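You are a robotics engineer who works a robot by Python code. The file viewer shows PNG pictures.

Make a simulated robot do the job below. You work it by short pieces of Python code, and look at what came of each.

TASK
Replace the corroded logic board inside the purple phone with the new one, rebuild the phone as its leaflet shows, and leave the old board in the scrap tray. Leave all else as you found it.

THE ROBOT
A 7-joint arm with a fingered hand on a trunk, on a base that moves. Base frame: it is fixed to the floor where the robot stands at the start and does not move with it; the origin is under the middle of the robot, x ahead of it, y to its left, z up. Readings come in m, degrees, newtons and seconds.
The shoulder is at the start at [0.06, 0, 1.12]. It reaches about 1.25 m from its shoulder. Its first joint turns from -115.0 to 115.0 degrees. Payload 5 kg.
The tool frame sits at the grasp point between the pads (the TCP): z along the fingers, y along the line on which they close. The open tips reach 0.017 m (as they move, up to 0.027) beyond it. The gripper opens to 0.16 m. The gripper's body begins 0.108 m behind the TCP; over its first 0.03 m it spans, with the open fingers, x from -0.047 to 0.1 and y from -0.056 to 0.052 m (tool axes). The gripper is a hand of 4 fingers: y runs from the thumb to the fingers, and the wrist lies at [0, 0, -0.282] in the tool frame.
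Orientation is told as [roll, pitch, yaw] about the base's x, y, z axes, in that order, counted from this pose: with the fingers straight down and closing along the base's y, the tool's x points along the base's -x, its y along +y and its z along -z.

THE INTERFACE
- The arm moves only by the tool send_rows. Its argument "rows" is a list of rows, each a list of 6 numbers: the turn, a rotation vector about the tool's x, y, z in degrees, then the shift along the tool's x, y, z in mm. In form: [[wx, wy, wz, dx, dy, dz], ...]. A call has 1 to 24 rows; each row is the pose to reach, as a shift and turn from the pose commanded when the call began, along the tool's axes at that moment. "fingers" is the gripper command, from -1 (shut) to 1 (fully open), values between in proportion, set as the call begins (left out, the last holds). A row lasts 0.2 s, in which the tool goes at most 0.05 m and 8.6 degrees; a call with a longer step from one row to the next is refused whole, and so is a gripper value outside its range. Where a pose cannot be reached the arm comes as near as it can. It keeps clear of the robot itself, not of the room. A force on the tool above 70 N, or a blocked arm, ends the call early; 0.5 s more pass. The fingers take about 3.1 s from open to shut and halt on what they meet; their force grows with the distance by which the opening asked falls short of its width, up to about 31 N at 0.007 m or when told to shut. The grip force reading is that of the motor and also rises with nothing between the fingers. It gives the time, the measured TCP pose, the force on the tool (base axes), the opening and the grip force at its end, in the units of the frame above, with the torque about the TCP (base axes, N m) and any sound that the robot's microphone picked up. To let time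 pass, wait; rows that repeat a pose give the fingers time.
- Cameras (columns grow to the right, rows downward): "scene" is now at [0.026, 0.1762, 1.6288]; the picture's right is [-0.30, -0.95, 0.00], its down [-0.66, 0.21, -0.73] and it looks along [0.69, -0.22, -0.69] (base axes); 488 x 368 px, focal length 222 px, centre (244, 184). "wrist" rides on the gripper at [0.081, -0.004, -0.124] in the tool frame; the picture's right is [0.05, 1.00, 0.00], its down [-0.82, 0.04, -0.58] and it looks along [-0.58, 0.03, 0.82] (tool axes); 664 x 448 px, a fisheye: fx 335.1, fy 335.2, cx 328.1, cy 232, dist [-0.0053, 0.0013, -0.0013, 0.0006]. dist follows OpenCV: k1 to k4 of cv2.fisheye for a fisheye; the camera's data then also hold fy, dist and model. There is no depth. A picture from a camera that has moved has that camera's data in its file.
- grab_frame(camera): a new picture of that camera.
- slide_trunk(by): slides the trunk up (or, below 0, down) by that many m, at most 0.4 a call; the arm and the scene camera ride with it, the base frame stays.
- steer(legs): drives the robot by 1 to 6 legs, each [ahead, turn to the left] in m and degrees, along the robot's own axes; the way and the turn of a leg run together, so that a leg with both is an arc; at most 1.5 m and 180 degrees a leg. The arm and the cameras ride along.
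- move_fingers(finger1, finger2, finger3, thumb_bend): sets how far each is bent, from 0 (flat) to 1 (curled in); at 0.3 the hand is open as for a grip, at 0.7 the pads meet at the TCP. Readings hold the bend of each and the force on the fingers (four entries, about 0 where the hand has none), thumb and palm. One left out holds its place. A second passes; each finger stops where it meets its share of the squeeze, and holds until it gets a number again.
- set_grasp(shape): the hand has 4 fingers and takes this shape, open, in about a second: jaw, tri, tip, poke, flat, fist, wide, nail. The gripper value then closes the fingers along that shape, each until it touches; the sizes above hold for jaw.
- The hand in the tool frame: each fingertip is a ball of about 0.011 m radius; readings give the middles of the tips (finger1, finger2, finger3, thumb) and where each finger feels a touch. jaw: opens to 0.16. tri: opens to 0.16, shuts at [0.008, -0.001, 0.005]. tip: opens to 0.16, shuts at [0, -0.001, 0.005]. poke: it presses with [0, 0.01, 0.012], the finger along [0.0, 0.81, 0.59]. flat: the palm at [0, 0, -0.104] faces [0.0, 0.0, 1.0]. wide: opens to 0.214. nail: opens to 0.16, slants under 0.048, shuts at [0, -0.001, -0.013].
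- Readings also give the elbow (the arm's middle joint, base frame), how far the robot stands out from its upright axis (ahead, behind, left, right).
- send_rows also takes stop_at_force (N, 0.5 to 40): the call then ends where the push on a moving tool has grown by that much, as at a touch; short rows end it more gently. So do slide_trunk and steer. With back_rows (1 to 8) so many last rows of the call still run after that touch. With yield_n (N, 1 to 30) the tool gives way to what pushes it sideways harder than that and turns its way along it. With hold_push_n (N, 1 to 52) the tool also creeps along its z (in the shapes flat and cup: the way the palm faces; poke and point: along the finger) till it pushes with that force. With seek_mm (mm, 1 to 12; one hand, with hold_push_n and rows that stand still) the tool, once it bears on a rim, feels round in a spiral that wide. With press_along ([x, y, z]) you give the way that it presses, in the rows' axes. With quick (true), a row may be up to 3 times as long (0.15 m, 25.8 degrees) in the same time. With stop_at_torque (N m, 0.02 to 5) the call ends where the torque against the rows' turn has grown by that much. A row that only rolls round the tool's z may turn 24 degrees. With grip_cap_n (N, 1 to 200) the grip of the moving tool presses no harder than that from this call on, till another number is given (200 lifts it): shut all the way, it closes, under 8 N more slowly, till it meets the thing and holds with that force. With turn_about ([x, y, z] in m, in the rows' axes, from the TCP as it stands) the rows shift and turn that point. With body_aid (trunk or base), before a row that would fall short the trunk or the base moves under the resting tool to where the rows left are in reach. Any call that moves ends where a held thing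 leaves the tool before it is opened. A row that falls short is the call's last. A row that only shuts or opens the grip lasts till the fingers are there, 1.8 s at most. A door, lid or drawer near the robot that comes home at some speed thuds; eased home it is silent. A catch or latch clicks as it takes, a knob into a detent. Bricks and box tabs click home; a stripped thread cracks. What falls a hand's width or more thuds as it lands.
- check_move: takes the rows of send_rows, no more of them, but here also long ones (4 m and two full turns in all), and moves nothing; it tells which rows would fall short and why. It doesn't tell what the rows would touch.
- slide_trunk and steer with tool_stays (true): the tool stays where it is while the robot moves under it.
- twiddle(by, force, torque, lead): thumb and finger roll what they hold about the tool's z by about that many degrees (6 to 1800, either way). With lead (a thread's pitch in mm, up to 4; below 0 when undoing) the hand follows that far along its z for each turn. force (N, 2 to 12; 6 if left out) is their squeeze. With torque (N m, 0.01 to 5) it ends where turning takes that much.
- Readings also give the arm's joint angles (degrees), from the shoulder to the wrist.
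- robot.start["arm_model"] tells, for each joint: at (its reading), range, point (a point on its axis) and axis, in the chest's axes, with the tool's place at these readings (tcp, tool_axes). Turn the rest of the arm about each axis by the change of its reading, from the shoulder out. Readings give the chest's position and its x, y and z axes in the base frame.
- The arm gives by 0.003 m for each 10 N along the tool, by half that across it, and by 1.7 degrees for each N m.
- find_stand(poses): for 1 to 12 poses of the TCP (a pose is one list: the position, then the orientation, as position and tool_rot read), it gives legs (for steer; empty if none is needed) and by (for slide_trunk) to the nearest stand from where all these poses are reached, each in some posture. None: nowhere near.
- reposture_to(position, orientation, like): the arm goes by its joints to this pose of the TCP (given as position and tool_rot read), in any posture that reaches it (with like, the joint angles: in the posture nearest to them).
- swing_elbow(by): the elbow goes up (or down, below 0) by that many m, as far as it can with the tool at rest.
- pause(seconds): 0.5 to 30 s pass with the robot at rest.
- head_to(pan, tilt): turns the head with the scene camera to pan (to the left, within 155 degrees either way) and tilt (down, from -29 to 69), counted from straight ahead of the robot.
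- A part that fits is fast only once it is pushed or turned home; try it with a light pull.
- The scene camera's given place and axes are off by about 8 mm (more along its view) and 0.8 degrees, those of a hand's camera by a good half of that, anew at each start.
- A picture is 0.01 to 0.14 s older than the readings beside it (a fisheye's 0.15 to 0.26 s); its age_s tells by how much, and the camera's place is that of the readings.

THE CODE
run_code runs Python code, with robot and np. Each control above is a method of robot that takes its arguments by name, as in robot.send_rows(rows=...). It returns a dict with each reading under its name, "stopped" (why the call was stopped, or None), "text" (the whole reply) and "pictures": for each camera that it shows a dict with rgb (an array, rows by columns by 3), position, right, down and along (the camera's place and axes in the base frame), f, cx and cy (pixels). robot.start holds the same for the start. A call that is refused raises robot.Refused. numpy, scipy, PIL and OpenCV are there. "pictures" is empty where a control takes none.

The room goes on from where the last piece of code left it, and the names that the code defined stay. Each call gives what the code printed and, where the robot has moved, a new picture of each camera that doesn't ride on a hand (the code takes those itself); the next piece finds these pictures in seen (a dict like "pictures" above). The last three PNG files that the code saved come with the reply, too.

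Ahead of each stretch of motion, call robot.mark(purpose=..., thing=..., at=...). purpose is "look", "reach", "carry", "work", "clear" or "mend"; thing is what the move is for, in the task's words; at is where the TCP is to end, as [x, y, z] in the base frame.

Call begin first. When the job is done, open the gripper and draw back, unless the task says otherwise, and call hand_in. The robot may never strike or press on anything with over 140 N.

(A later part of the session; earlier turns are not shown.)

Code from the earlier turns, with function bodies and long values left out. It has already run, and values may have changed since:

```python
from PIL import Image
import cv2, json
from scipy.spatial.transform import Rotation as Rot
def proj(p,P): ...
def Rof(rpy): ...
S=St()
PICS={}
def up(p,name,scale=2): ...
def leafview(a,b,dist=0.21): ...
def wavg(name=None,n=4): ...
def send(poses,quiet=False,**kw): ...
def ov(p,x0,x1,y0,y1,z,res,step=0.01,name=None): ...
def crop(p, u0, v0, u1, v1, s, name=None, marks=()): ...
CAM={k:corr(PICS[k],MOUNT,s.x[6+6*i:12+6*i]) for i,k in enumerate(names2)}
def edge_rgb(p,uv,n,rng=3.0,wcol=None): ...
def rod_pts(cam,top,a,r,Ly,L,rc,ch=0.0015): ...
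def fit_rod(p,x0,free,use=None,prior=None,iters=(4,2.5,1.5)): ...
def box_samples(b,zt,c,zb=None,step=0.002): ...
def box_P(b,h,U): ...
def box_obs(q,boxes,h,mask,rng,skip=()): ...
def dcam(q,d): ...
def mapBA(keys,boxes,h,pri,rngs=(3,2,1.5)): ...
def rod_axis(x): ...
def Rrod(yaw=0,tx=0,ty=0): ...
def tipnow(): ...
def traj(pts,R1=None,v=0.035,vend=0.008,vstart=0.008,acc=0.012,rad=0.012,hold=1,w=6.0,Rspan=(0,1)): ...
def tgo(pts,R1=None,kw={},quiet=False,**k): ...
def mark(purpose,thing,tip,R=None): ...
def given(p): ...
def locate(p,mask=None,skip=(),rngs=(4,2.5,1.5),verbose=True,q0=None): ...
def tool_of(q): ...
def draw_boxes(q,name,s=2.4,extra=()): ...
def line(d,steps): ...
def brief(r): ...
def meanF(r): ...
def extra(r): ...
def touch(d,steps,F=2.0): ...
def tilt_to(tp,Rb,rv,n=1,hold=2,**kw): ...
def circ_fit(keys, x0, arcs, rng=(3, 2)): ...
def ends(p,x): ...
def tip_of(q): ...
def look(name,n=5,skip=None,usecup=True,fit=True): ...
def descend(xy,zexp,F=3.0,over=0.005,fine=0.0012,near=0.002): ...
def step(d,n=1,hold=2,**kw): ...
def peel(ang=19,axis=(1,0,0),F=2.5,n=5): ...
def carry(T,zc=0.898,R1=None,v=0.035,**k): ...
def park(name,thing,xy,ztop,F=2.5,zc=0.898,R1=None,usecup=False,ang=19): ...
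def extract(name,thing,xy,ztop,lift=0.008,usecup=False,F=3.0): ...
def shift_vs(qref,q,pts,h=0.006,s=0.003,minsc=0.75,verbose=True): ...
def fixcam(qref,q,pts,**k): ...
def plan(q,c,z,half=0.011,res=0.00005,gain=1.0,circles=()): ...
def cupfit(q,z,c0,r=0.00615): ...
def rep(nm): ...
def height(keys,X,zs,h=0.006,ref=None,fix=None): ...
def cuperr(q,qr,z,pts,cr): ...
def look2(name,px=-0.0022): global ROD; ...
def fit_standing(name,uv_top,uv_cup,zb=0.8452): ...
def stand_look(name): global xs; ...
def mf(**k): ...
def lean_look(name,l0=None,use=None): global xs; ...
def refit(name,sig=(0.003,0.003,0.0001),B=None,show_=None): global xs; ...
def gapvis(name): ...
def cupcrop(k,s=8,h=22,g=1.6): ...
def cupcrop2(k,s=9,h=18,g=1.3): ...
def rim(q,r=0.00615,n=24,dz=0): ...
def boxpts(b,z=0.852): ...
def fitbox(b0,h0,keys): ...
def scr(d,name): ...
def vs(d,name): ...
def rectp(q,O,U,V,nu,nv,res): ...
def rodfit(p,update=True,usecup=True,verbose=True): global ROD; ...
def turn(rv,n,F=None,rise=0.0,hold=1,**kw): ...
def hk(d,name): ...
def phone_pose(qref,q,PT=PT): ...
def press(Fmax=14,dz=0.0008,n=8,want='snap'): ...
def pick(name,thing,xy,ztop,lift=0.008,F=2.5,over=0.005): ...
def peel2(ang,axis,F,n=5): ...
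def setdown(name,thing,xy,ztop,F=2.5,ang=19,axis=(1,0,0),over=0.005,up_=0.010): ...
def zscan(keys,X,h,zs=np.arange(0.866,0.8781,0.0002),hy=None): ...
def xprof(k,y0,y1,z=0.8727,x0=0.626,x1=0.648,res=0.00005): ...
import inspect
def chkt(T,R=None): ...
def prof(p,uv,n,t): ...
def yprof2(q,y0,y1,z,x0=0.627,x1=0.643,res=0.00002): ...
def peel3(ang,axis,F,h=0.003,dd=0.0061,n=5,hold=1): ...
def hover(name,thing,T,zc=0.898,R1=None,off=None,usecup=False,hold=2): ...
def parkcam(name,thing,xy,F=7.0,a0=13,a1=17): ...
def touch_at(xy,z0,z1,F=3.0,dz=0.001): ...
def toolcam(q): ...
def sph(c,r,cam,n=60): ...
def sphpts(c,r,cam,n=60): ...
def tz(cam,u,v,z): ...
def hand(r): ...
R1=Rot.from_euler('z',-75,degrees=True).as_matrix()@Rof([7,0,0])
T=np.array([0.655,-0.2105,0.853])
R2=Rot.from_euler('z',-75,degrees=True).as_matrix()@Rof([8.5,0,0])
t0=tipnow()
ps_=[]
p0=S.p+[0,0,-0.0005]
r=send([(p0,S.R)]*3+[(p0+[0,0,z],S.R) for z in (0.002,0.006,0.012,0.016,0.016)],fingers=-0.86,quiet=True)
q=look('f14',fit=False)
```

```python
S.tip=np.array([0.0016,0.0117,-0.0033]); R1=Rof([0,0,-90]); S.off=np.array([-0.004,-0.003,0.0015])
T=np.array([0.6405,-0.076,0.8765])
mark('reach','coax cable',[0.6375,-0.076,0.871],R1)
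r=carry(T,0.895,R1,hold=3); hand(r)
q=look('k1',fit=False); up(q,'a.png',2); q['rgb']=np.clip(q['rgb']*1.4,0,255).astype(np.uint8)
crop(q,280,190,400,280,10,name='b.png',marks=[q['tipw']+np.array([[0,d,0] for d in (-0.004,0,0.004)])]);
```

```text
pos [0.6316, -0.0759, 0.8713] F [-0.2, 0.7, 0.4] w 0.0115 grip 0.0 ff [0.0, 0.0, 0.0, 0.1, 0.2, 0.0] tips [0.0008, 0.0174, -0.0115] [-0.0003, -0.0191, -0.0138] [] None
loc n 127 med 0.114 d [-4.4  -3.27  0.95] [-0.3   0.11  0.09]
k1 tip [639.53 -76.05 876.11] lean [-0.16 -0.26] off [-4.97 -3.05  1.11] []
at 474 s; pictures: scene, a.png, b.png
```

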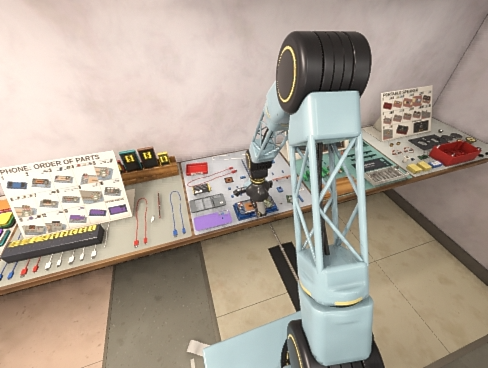

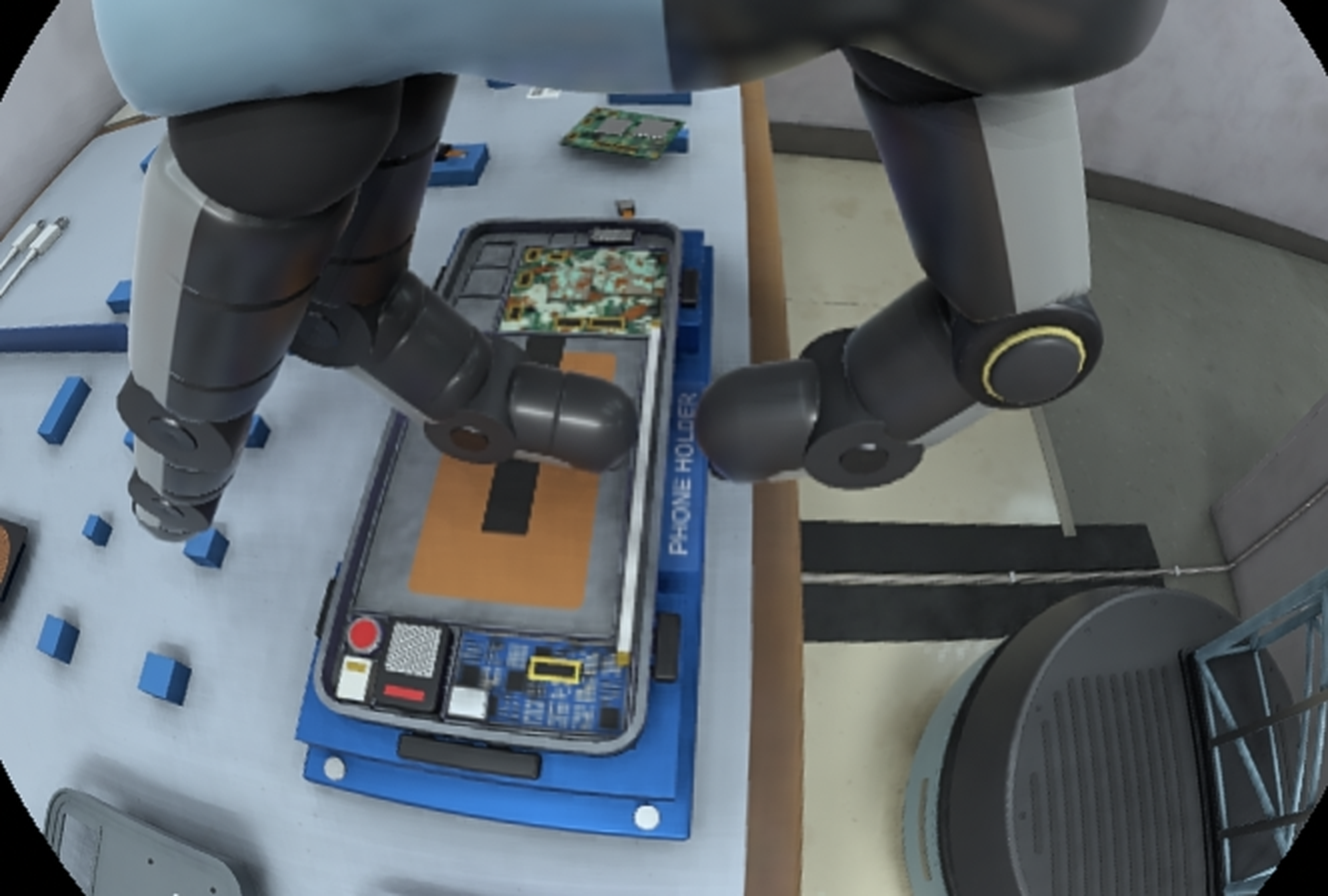

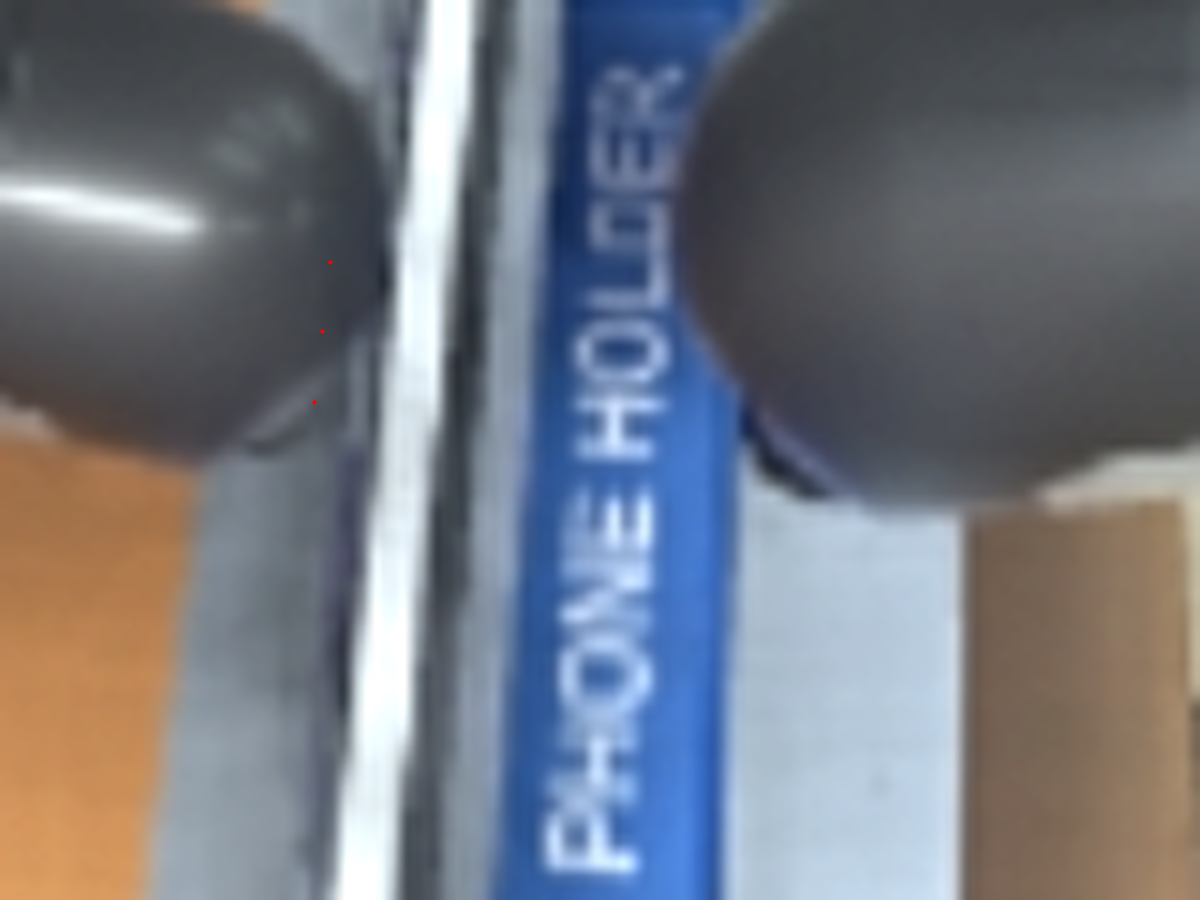

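```python
mark('work','coax cable',[0.636,-0.076,0.873])
p0=S.p+[-0.0008,0,0]
ps_=[(p0-[0,0,z],S.R) for z in (0.002,0.004,0.005,0.006,0.007,0.008)]
r=send(ps_,stop_at_force=1.5,quiet=True); hand(r)
if r['stopped']: S.p[:2]=p0[:2]
q=look('k2',fit=False); q['rgb']=np.clip(q['rgb']*1.4,0,255).astype(np.uint8)
crop(q,280,190,400,280,10,name='b.png',marks=[q['tipw']+np.array([[0,d,0] for d in (-0.004,0,0.004)])]);
```

```text
pos [0.6329, -0.0759, 0.8647] F [0.5, 0.0, 0.9] w 0.0115 grip 0.1 ff [0.0, 1.5, 0.1, 0.0, 0.0, 0.0] tips [0.0008, 0.0174, -0.0115] [-0.0003, -0.0191, -0.0138] ['touch: [-, [0.0024, 0.0137, -0.0007], -, -]'] None
loc n 131 med 0.125 d [-4.16 -2.34  1.17] [-0.08  0.11  0.01]
k2 tip [638.76 -75.79 868.91] lean [-0.16 -0.13] off [-4.94 -2.79  1.91] ['touch: [-, [0.0024, 0.0137, -0.0007], -, -]']
at 476 s; pictures: scene, b.png
```

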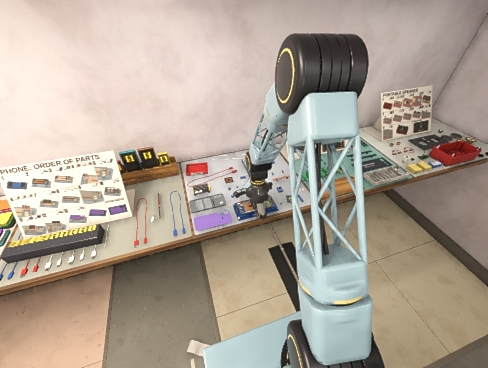

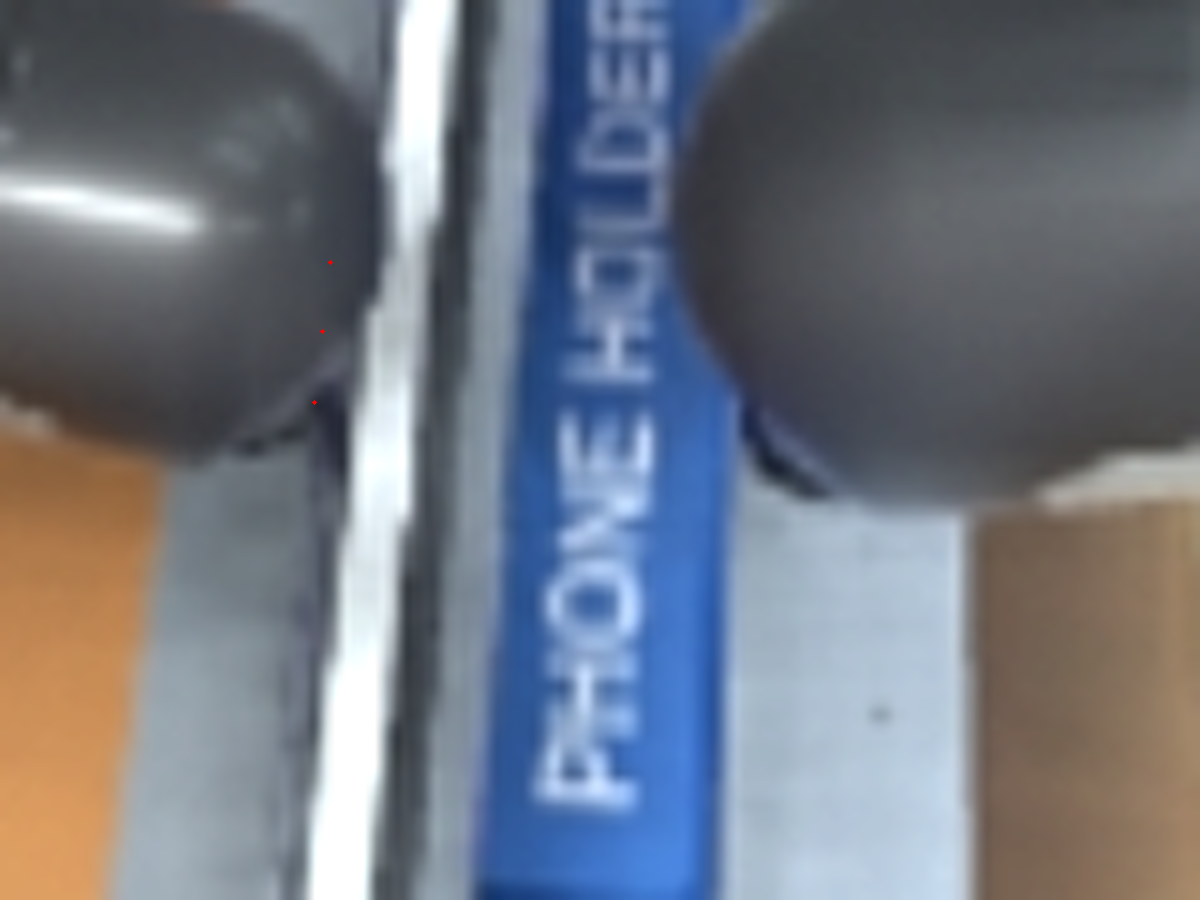

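```python
p0=S.p+[0,0,0.0030]
r=send([(p0,S.R)]*3,quiet=True); hand(r)
q=look('k3',fit=False)
```

```text
pos [0.631, -0.0751, 0.8662] F [0.5, -0.2, -0.6] w 0.0118 grip 0.0 ff [0.0, 1.4, 0.1, 0.1, 0.0, 0.1] tips [0.0008, 0.0174, -0.0115] [-0.0003, -0.0191, -0.0138] ['touch: [-, [0.0057, 0.0101, -0.0011], -, -]'] None
loc n 125 med 0.105 d [-4.42 -2.09  2.97] [-0.16  0.08  0.03]
k3 tip [638.06 -75.68 870.75] lean [-0.16 -0.15] off [-5.64 -2.68  0.75] ['touch: [-, [0.0057, 0.0101, -0.0011], -, -]']
at 476 s; pictures: scene
```

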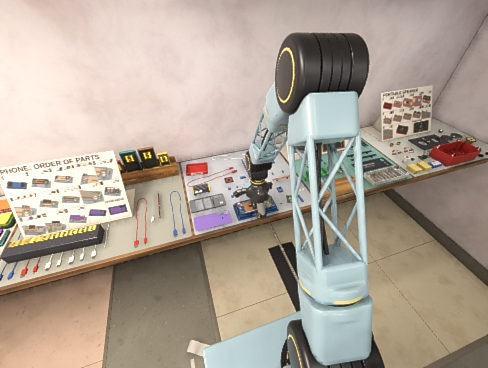

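```python
p0=S.p.copy()
r=send([(p0+d,S.R) for d in ([0.0005,0,0.0004],[0,0,0.0005],[-0.0008,0,0.0005],[-0.0016,0,0.0005],[-0.0016,0,0.0005],[-0.0016,0,0.0005])],quiet=True); hand(r)
q=look('k4',fit=False); q['rgb']=np.clip(q['rgb']*1.4,0,255).astype(np.uint8)
crop(q,280,190,400,280,10,name='b.png',marks=[q['tipw']+np.array([[0,d,0] for d in (-0.004,0,0.004)])]);
```

```text
pos [0.6296, -0.0751, 0.8675] F [0.4, -0.5, 0.1] w 0.0117 grip 0.1 ff [0.1, 0.4, 0.0, 0.0, 0.0, 0.0] tips [0.0, 0.0169, -0.0119] [-0.0003, -0.0191, -0.0138] ['touch: [-, [0.0055, 0.0095, -0.0019], -, -]'] None
loc n 130 med 0.101 d [-3.24 -1.93  0.48] [-0.23  0.1   0.02]
k4 tip [637.17 -75.06 871.24] lean [-0.15 -0.2 ] off [-4.93 -2.06  0.74] ['touch: [-, [0.0055, 0.0095, -0.0019], -, -]']
at 478 s; pictures: scene, b.png
```

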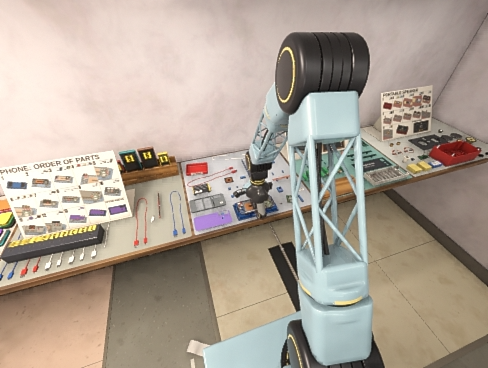

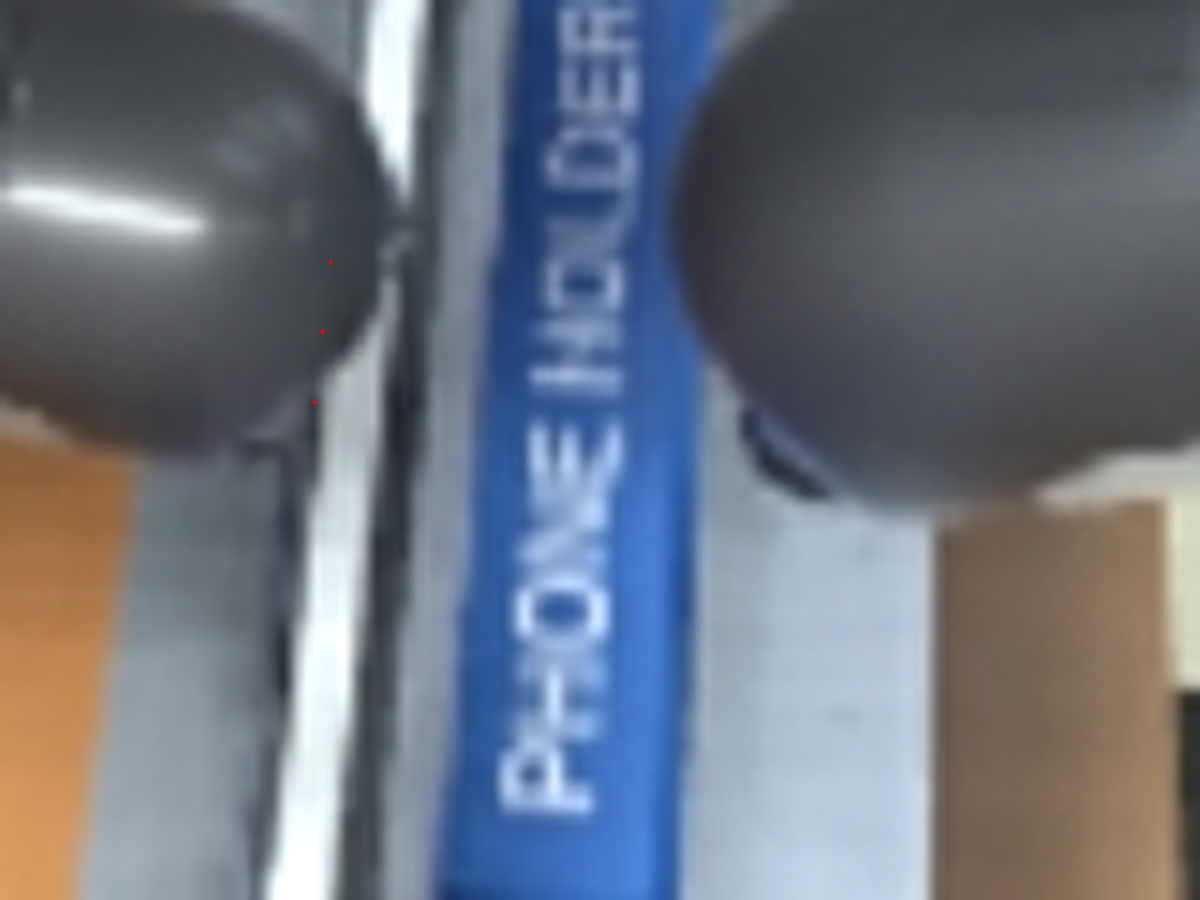

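```python
p0=S.p.copy()
r=send([(p0+d,S.R) for d in ([-0.0007,0,-0.0004],[-0.0014,0,-0.0005],[-0.002,0,-0.0005],[-0.002,0,-0.0005],[-0.002,0,-0.0005])],quiet=True); hand(r)
q=look('k5',fit=False); q['rgb']=np.clip(q['rgb']*1.4,0,255).astype(np.uint8)
crop(q,280,190,400,280,10,name='b.png',marks=[q['tipw']+np.array([[0,d,0] for d in (-0.004,0,0.004)])]);
```

```text
pos [0.63, -0.0761, 0.8648] F [0.3, 1.0, 0.1] w 0.0117 grip 0.0 ff [0.0, 4.3, 0.0, 0.0, 0.0, 0.0] tips [0.0005, 0.0162, -0.0122] [-0.0003, -0.0191, -0.0138] ['touch: [-, [-0.002, 0.0106, -0.0017], -, -]'] None
loc n 138 med 0.125 d [-4.24 -2.59  0.98] [-0.17  0.1  -0.02]
k5 tip [635.5  -75.94 870.6 ] lean [-0.19 -0.17] off [-4.6  -2.94  0.6 ] ['touch: [-, [-0.002, 0.0106, -0.0017], -, -]']
at 479 s; pictures: scene, b.png
```

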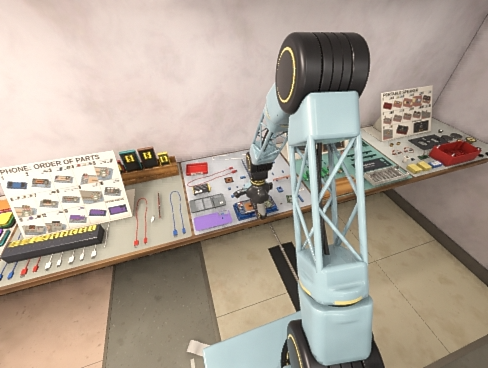

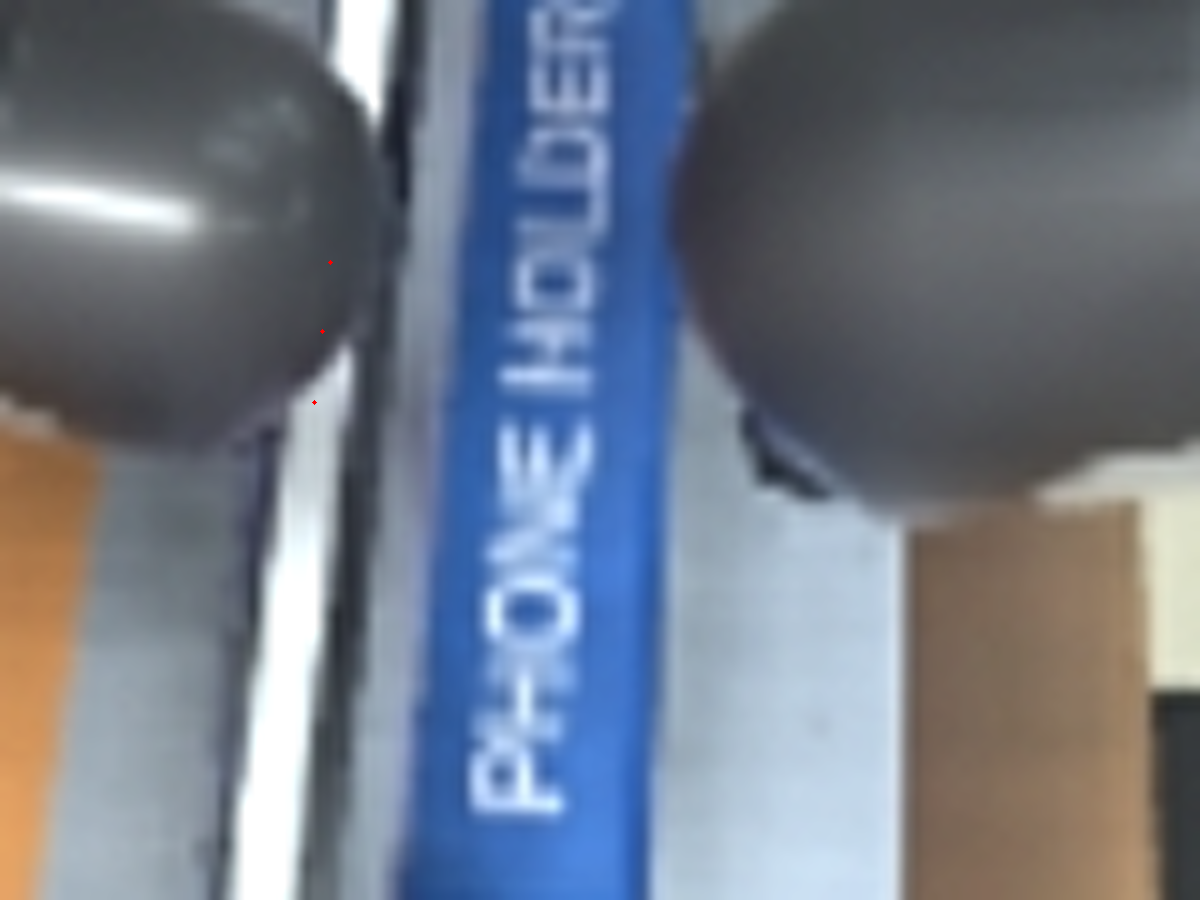

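```python
p0=S.p.copy()
r=send([(p0+d,S.R) for d in ([-0.0003,0,0.0006],[-0.0004,0,0.0012],[-0.0004,0,0.0018],[-0.0004,0,0.0024],[-0.0004,0,0.0024],[-0.0004,0,0.0024])],quiet=True); hand(r)
q=look('k6',fit=False); up(q,'a.png',2); q['rgb']=np.clip(q['rgb']*1.4,0,255).astype(np.uint8)
crop(q,280,190,400,280,10,name='b.png',marks=[q['tipw']+np.array([[0,d,0] for d in (-0.004,0,0.004)])]);
```

```text
pos [0.6271, -0.0754, 0.8683] F [0.1, 0.0, -0.1] w 0.0104 grip 0.1 ff [0.0, 0.1, 0.0, 0.0, 0.0, 0.0] tips [-0.0002, 0.0144, -0.0121] [-0.0003, -0.0191, -0.0138] ['heard: pop'] None
loc n 145 med 0.1 d [-3.75 -2.3   0.8 ] [-0.23  0.13  0.04]
k6 tip [634.09 -75.44 873.23] lean [-0.18 -0.12] off [-5.61 -2.44  0.83] []
at 481 s; pictures: scene, a.png, b.png
```

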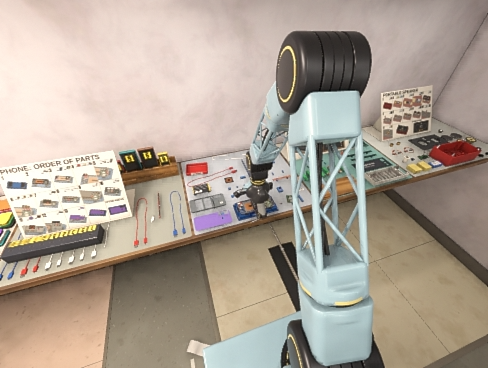

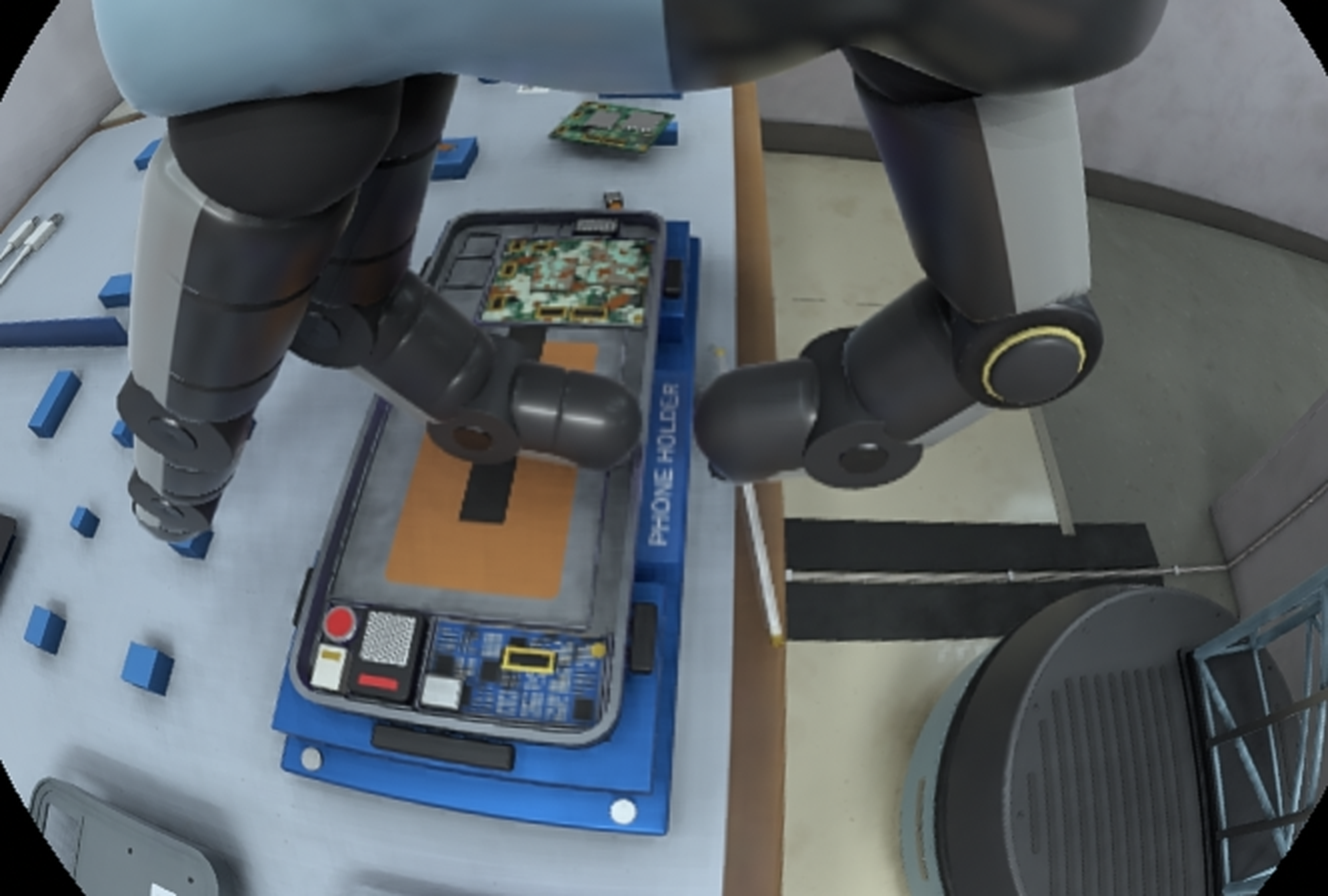

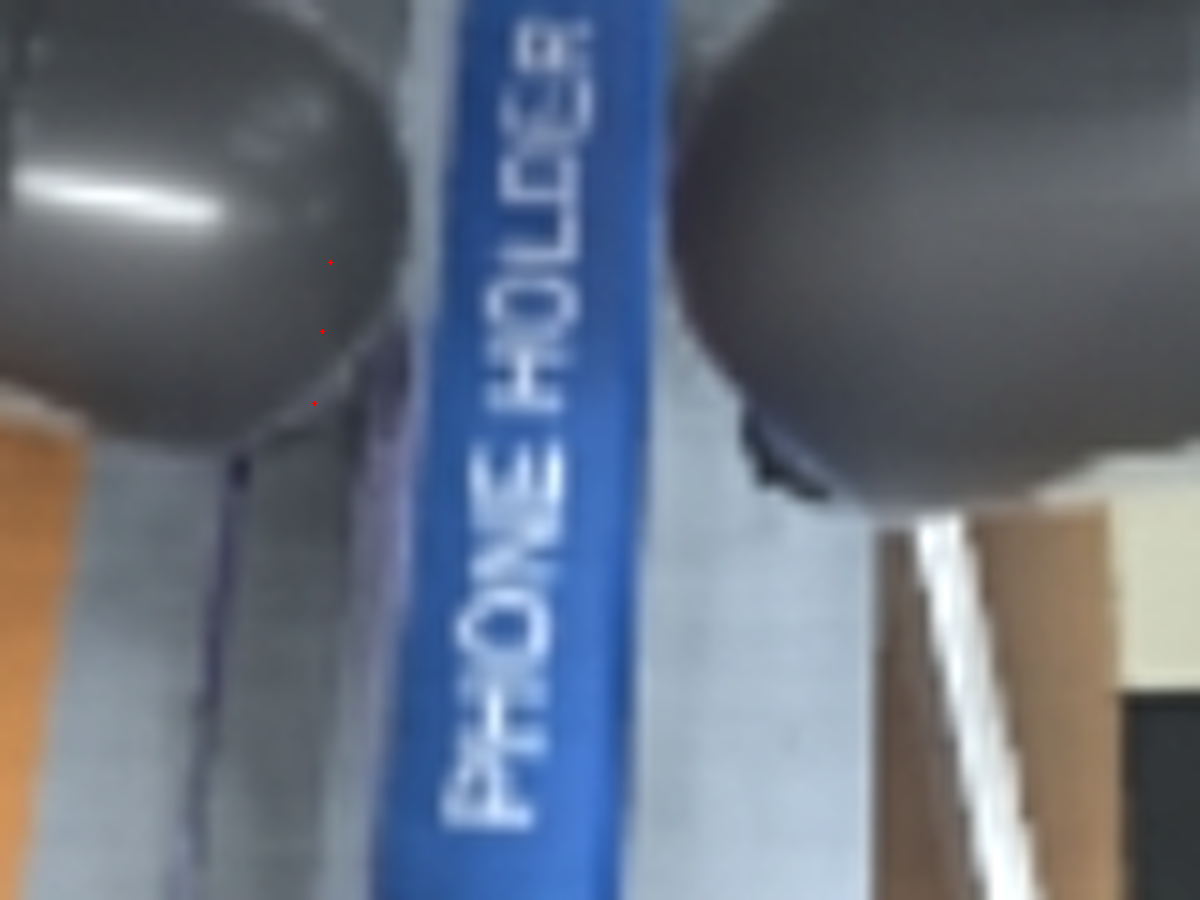

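```python
r=robot.pause(seconds=0.5); print(extra(r))
q=look('k7',fit=False)
a=ov(q,0.575,0.645,-0.16,0.0,0.8435,0.0001,step=0.01,name='a.png')
crop(q,340,160,420,340,6,name='b.png');
```

```text
[]
loc n 144 med 0.098 d [-3.66 -2.45  0.68] [-0.23  0.12  0.06]
k7 tip [634.23 -75.58 873.12] lean [-0.17 -0.12] off [-5.47 -2.58  0.72] []
at 481 s; pictures: scene, a.png, b.png
```

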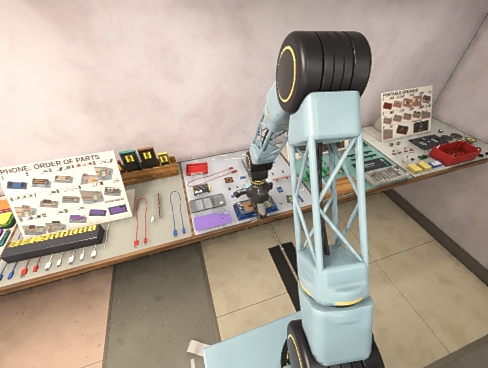

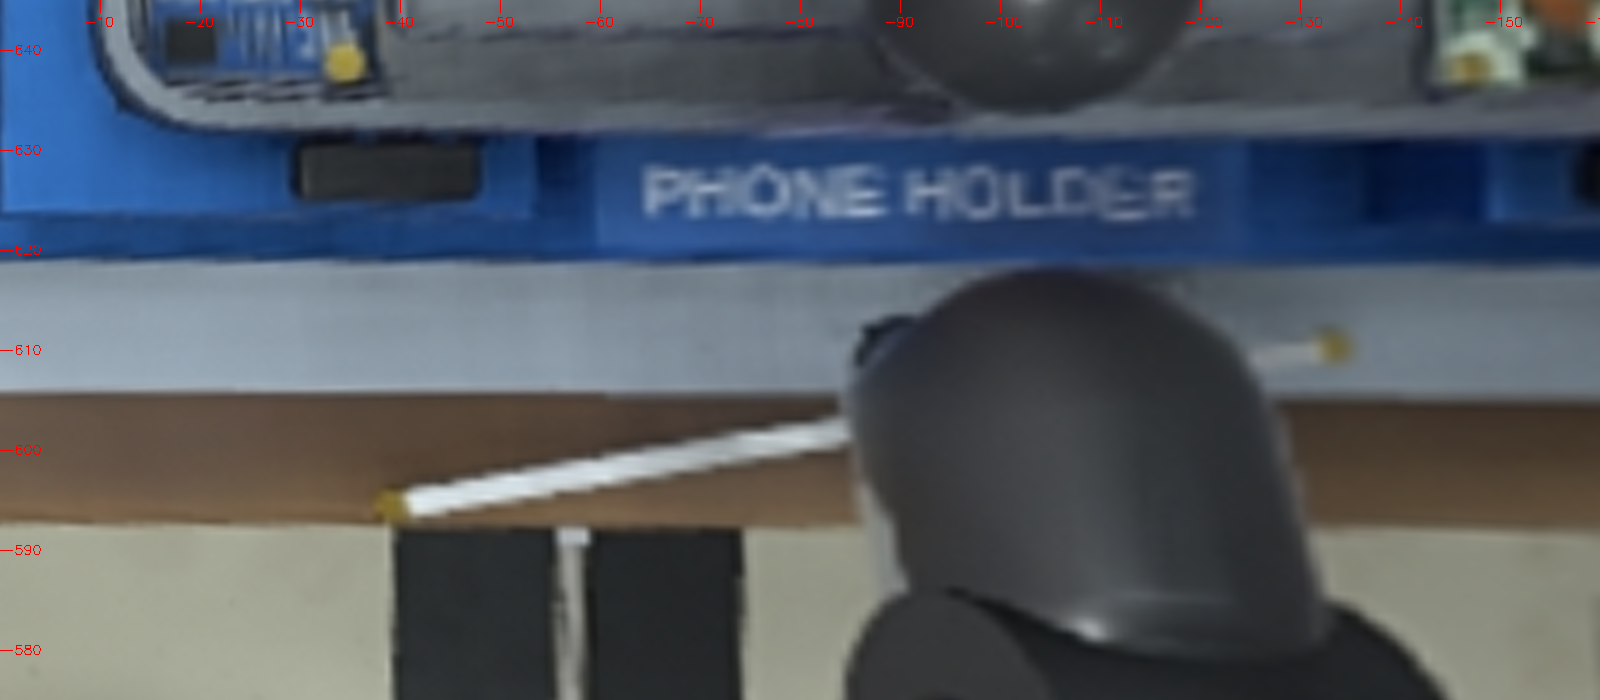

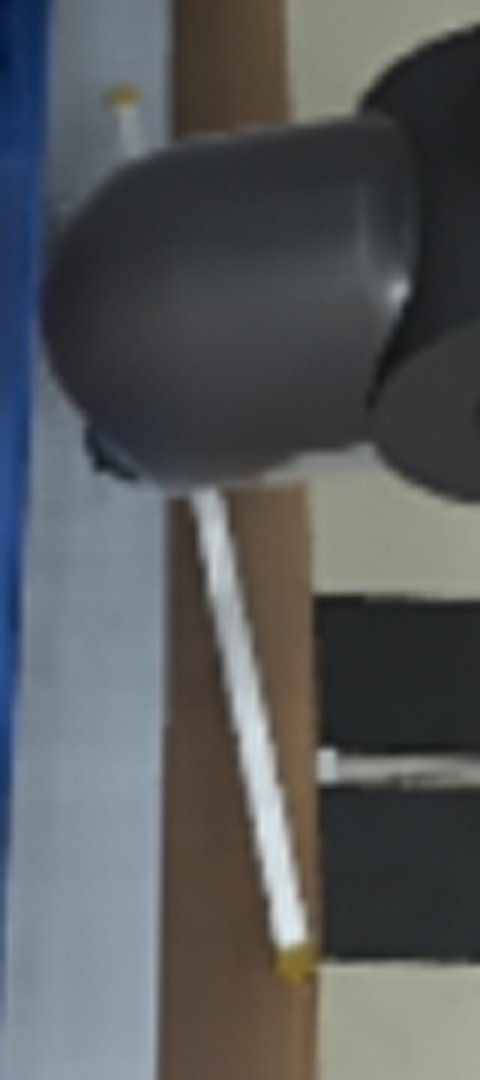

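```python
p=wavg('k8',12); q=CAM['k7']; q8=dict(q); q8['rgb']=p['rgb']; CAM['k8']=q8
def zoom(q,X,h=9,s=22,g=1.3):
    uv=proj(q,np.array(X)); u=int(round(663-uv[0])); v=int(round(447-uv[1]))
    im=np.ascontiguousarray(q['rgb'][::-1,::-1][v-h:v+h,u-h:u+h]); return np.clip(cv2.resize(im,None,fx=s,fy=s,interpolation=cv2.INTER_LANCZOS4)*g,0,255).astype(np.uint8)
row1=np.hstack([zoom(q8,[0.5947,-0.0395,0.8435]),zoom(q8,[0.610,-0.133,0.8435]),zoom(CAM['k1'],[0.6356,-0.028,0.872]),zoom(CAM['k1'],[0.6356,-0.1215,0.872])])
row2=np.hstack([zoom(CAM['k5'],[0.6356,-0.028,0.872]),zoom(CAM['k5'],[0.6356,-0.1215,0.872]),zoom(CAM['f12'],[0.6356,-0.1215,0.872]),zoom(CAM['f13'],[0.6356,-0.1215,0.872])])
Image.fromarray(np.vstack([row1,row2])).save('a.png')
p=PICS['leaf2']; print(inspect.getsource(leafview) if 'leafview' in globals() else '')
crop(p,415,160,500,195,16,name='b.png');
```

```text
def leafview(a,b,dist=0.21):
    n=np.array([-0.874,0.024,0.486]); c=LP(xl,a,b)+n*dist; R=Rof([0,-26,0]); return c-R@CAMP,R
at 481 s; pictures: a.png, b.png
```

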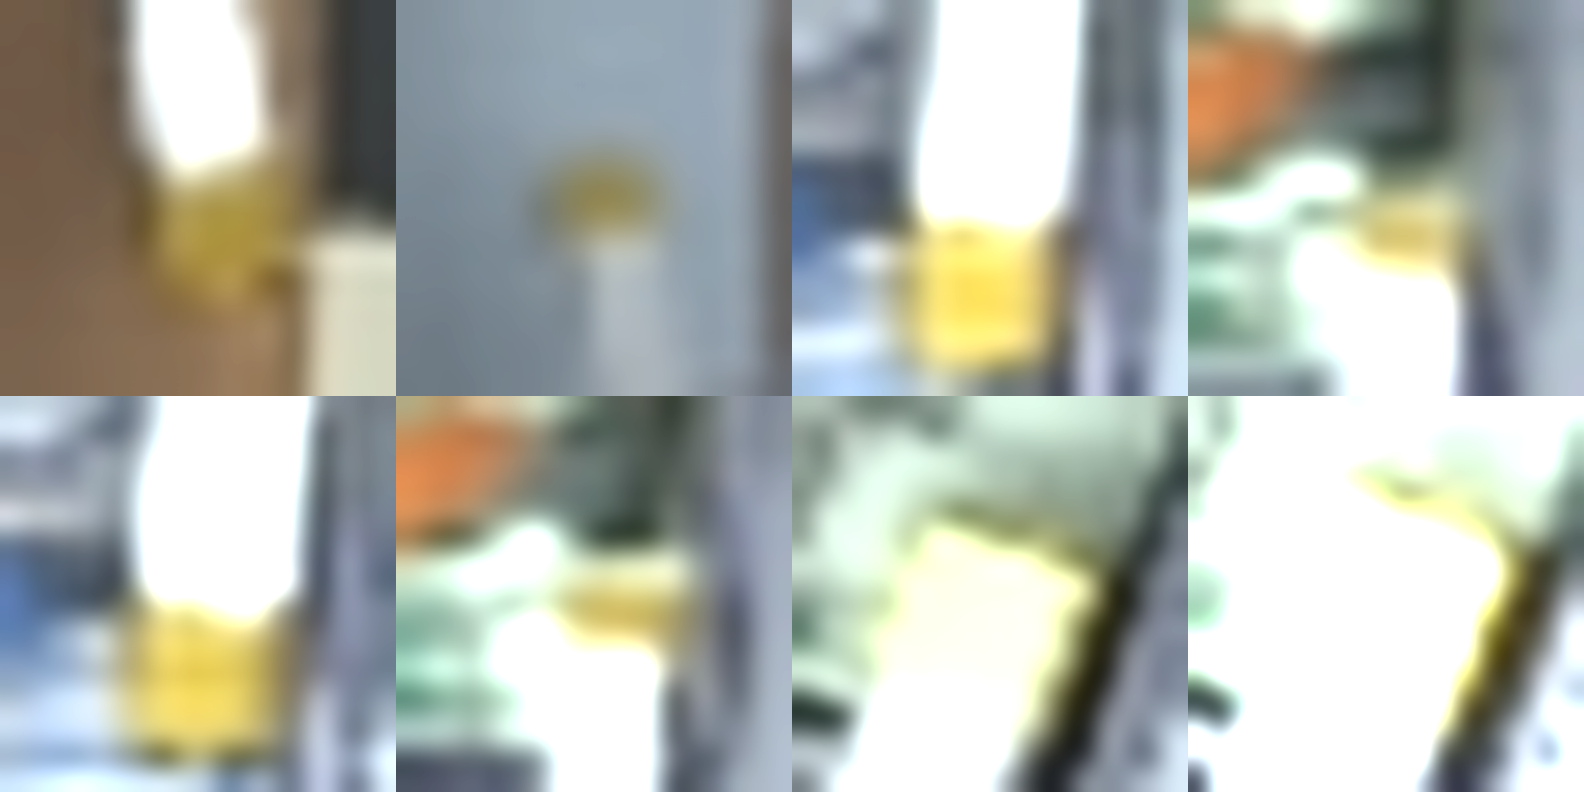

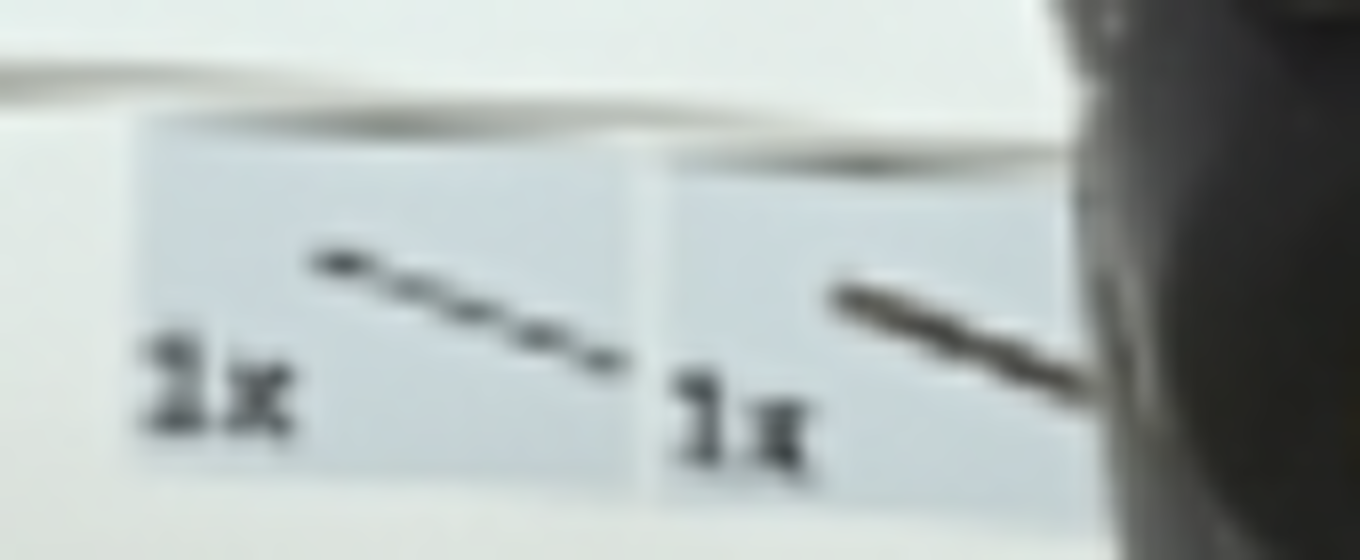

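```python
S.tip=np.zeros(3)
robot.mark(purpose='clear',thing='coax cable',at=[0.715,-0.11,0.922])
t0=tipnow()
r=tgo([t0+[0.003,0,0.025],[0.715,-0.11,0.922]],S.R,hold=2,quiet=True,rad=0.015); hand(r)
q=look('k9',n=12,fit=False); up(q,'a.png',2)
a=ov(q,0.585,0.625,-0.15,-0.02,0.8445,0.00008,step=0.01); Image.fromarray(np.clip(a*1.2,0,255).astype(np.uint8)).save('b.png'); print(q['position'])
```

```text
pos [0.7162, -0.1113, 0.9203] F [-0.1, 0.0, -0.3] w 0.011 grip 0.0 ff [0.0, 0.0, 0.0, 0.0, 0.0, 0.1] tips [-0.0002, 0.0164, -0.0114] [-0.0003, -0.0191, -0.0138] [] None
loc n 83 med 0.242 d [-1.11 -2.1   1.23] [-0.05  0.54 -0.26]
k9 tip [ 712.34 -113.37  923.4 ] lean [-0.65  0.07] off [-2.66 -3.37  1.4 ] []
[ 0.7098 -0.0248  1.058 ]
at 483 s; pictures: scene, a.png, b.png
```

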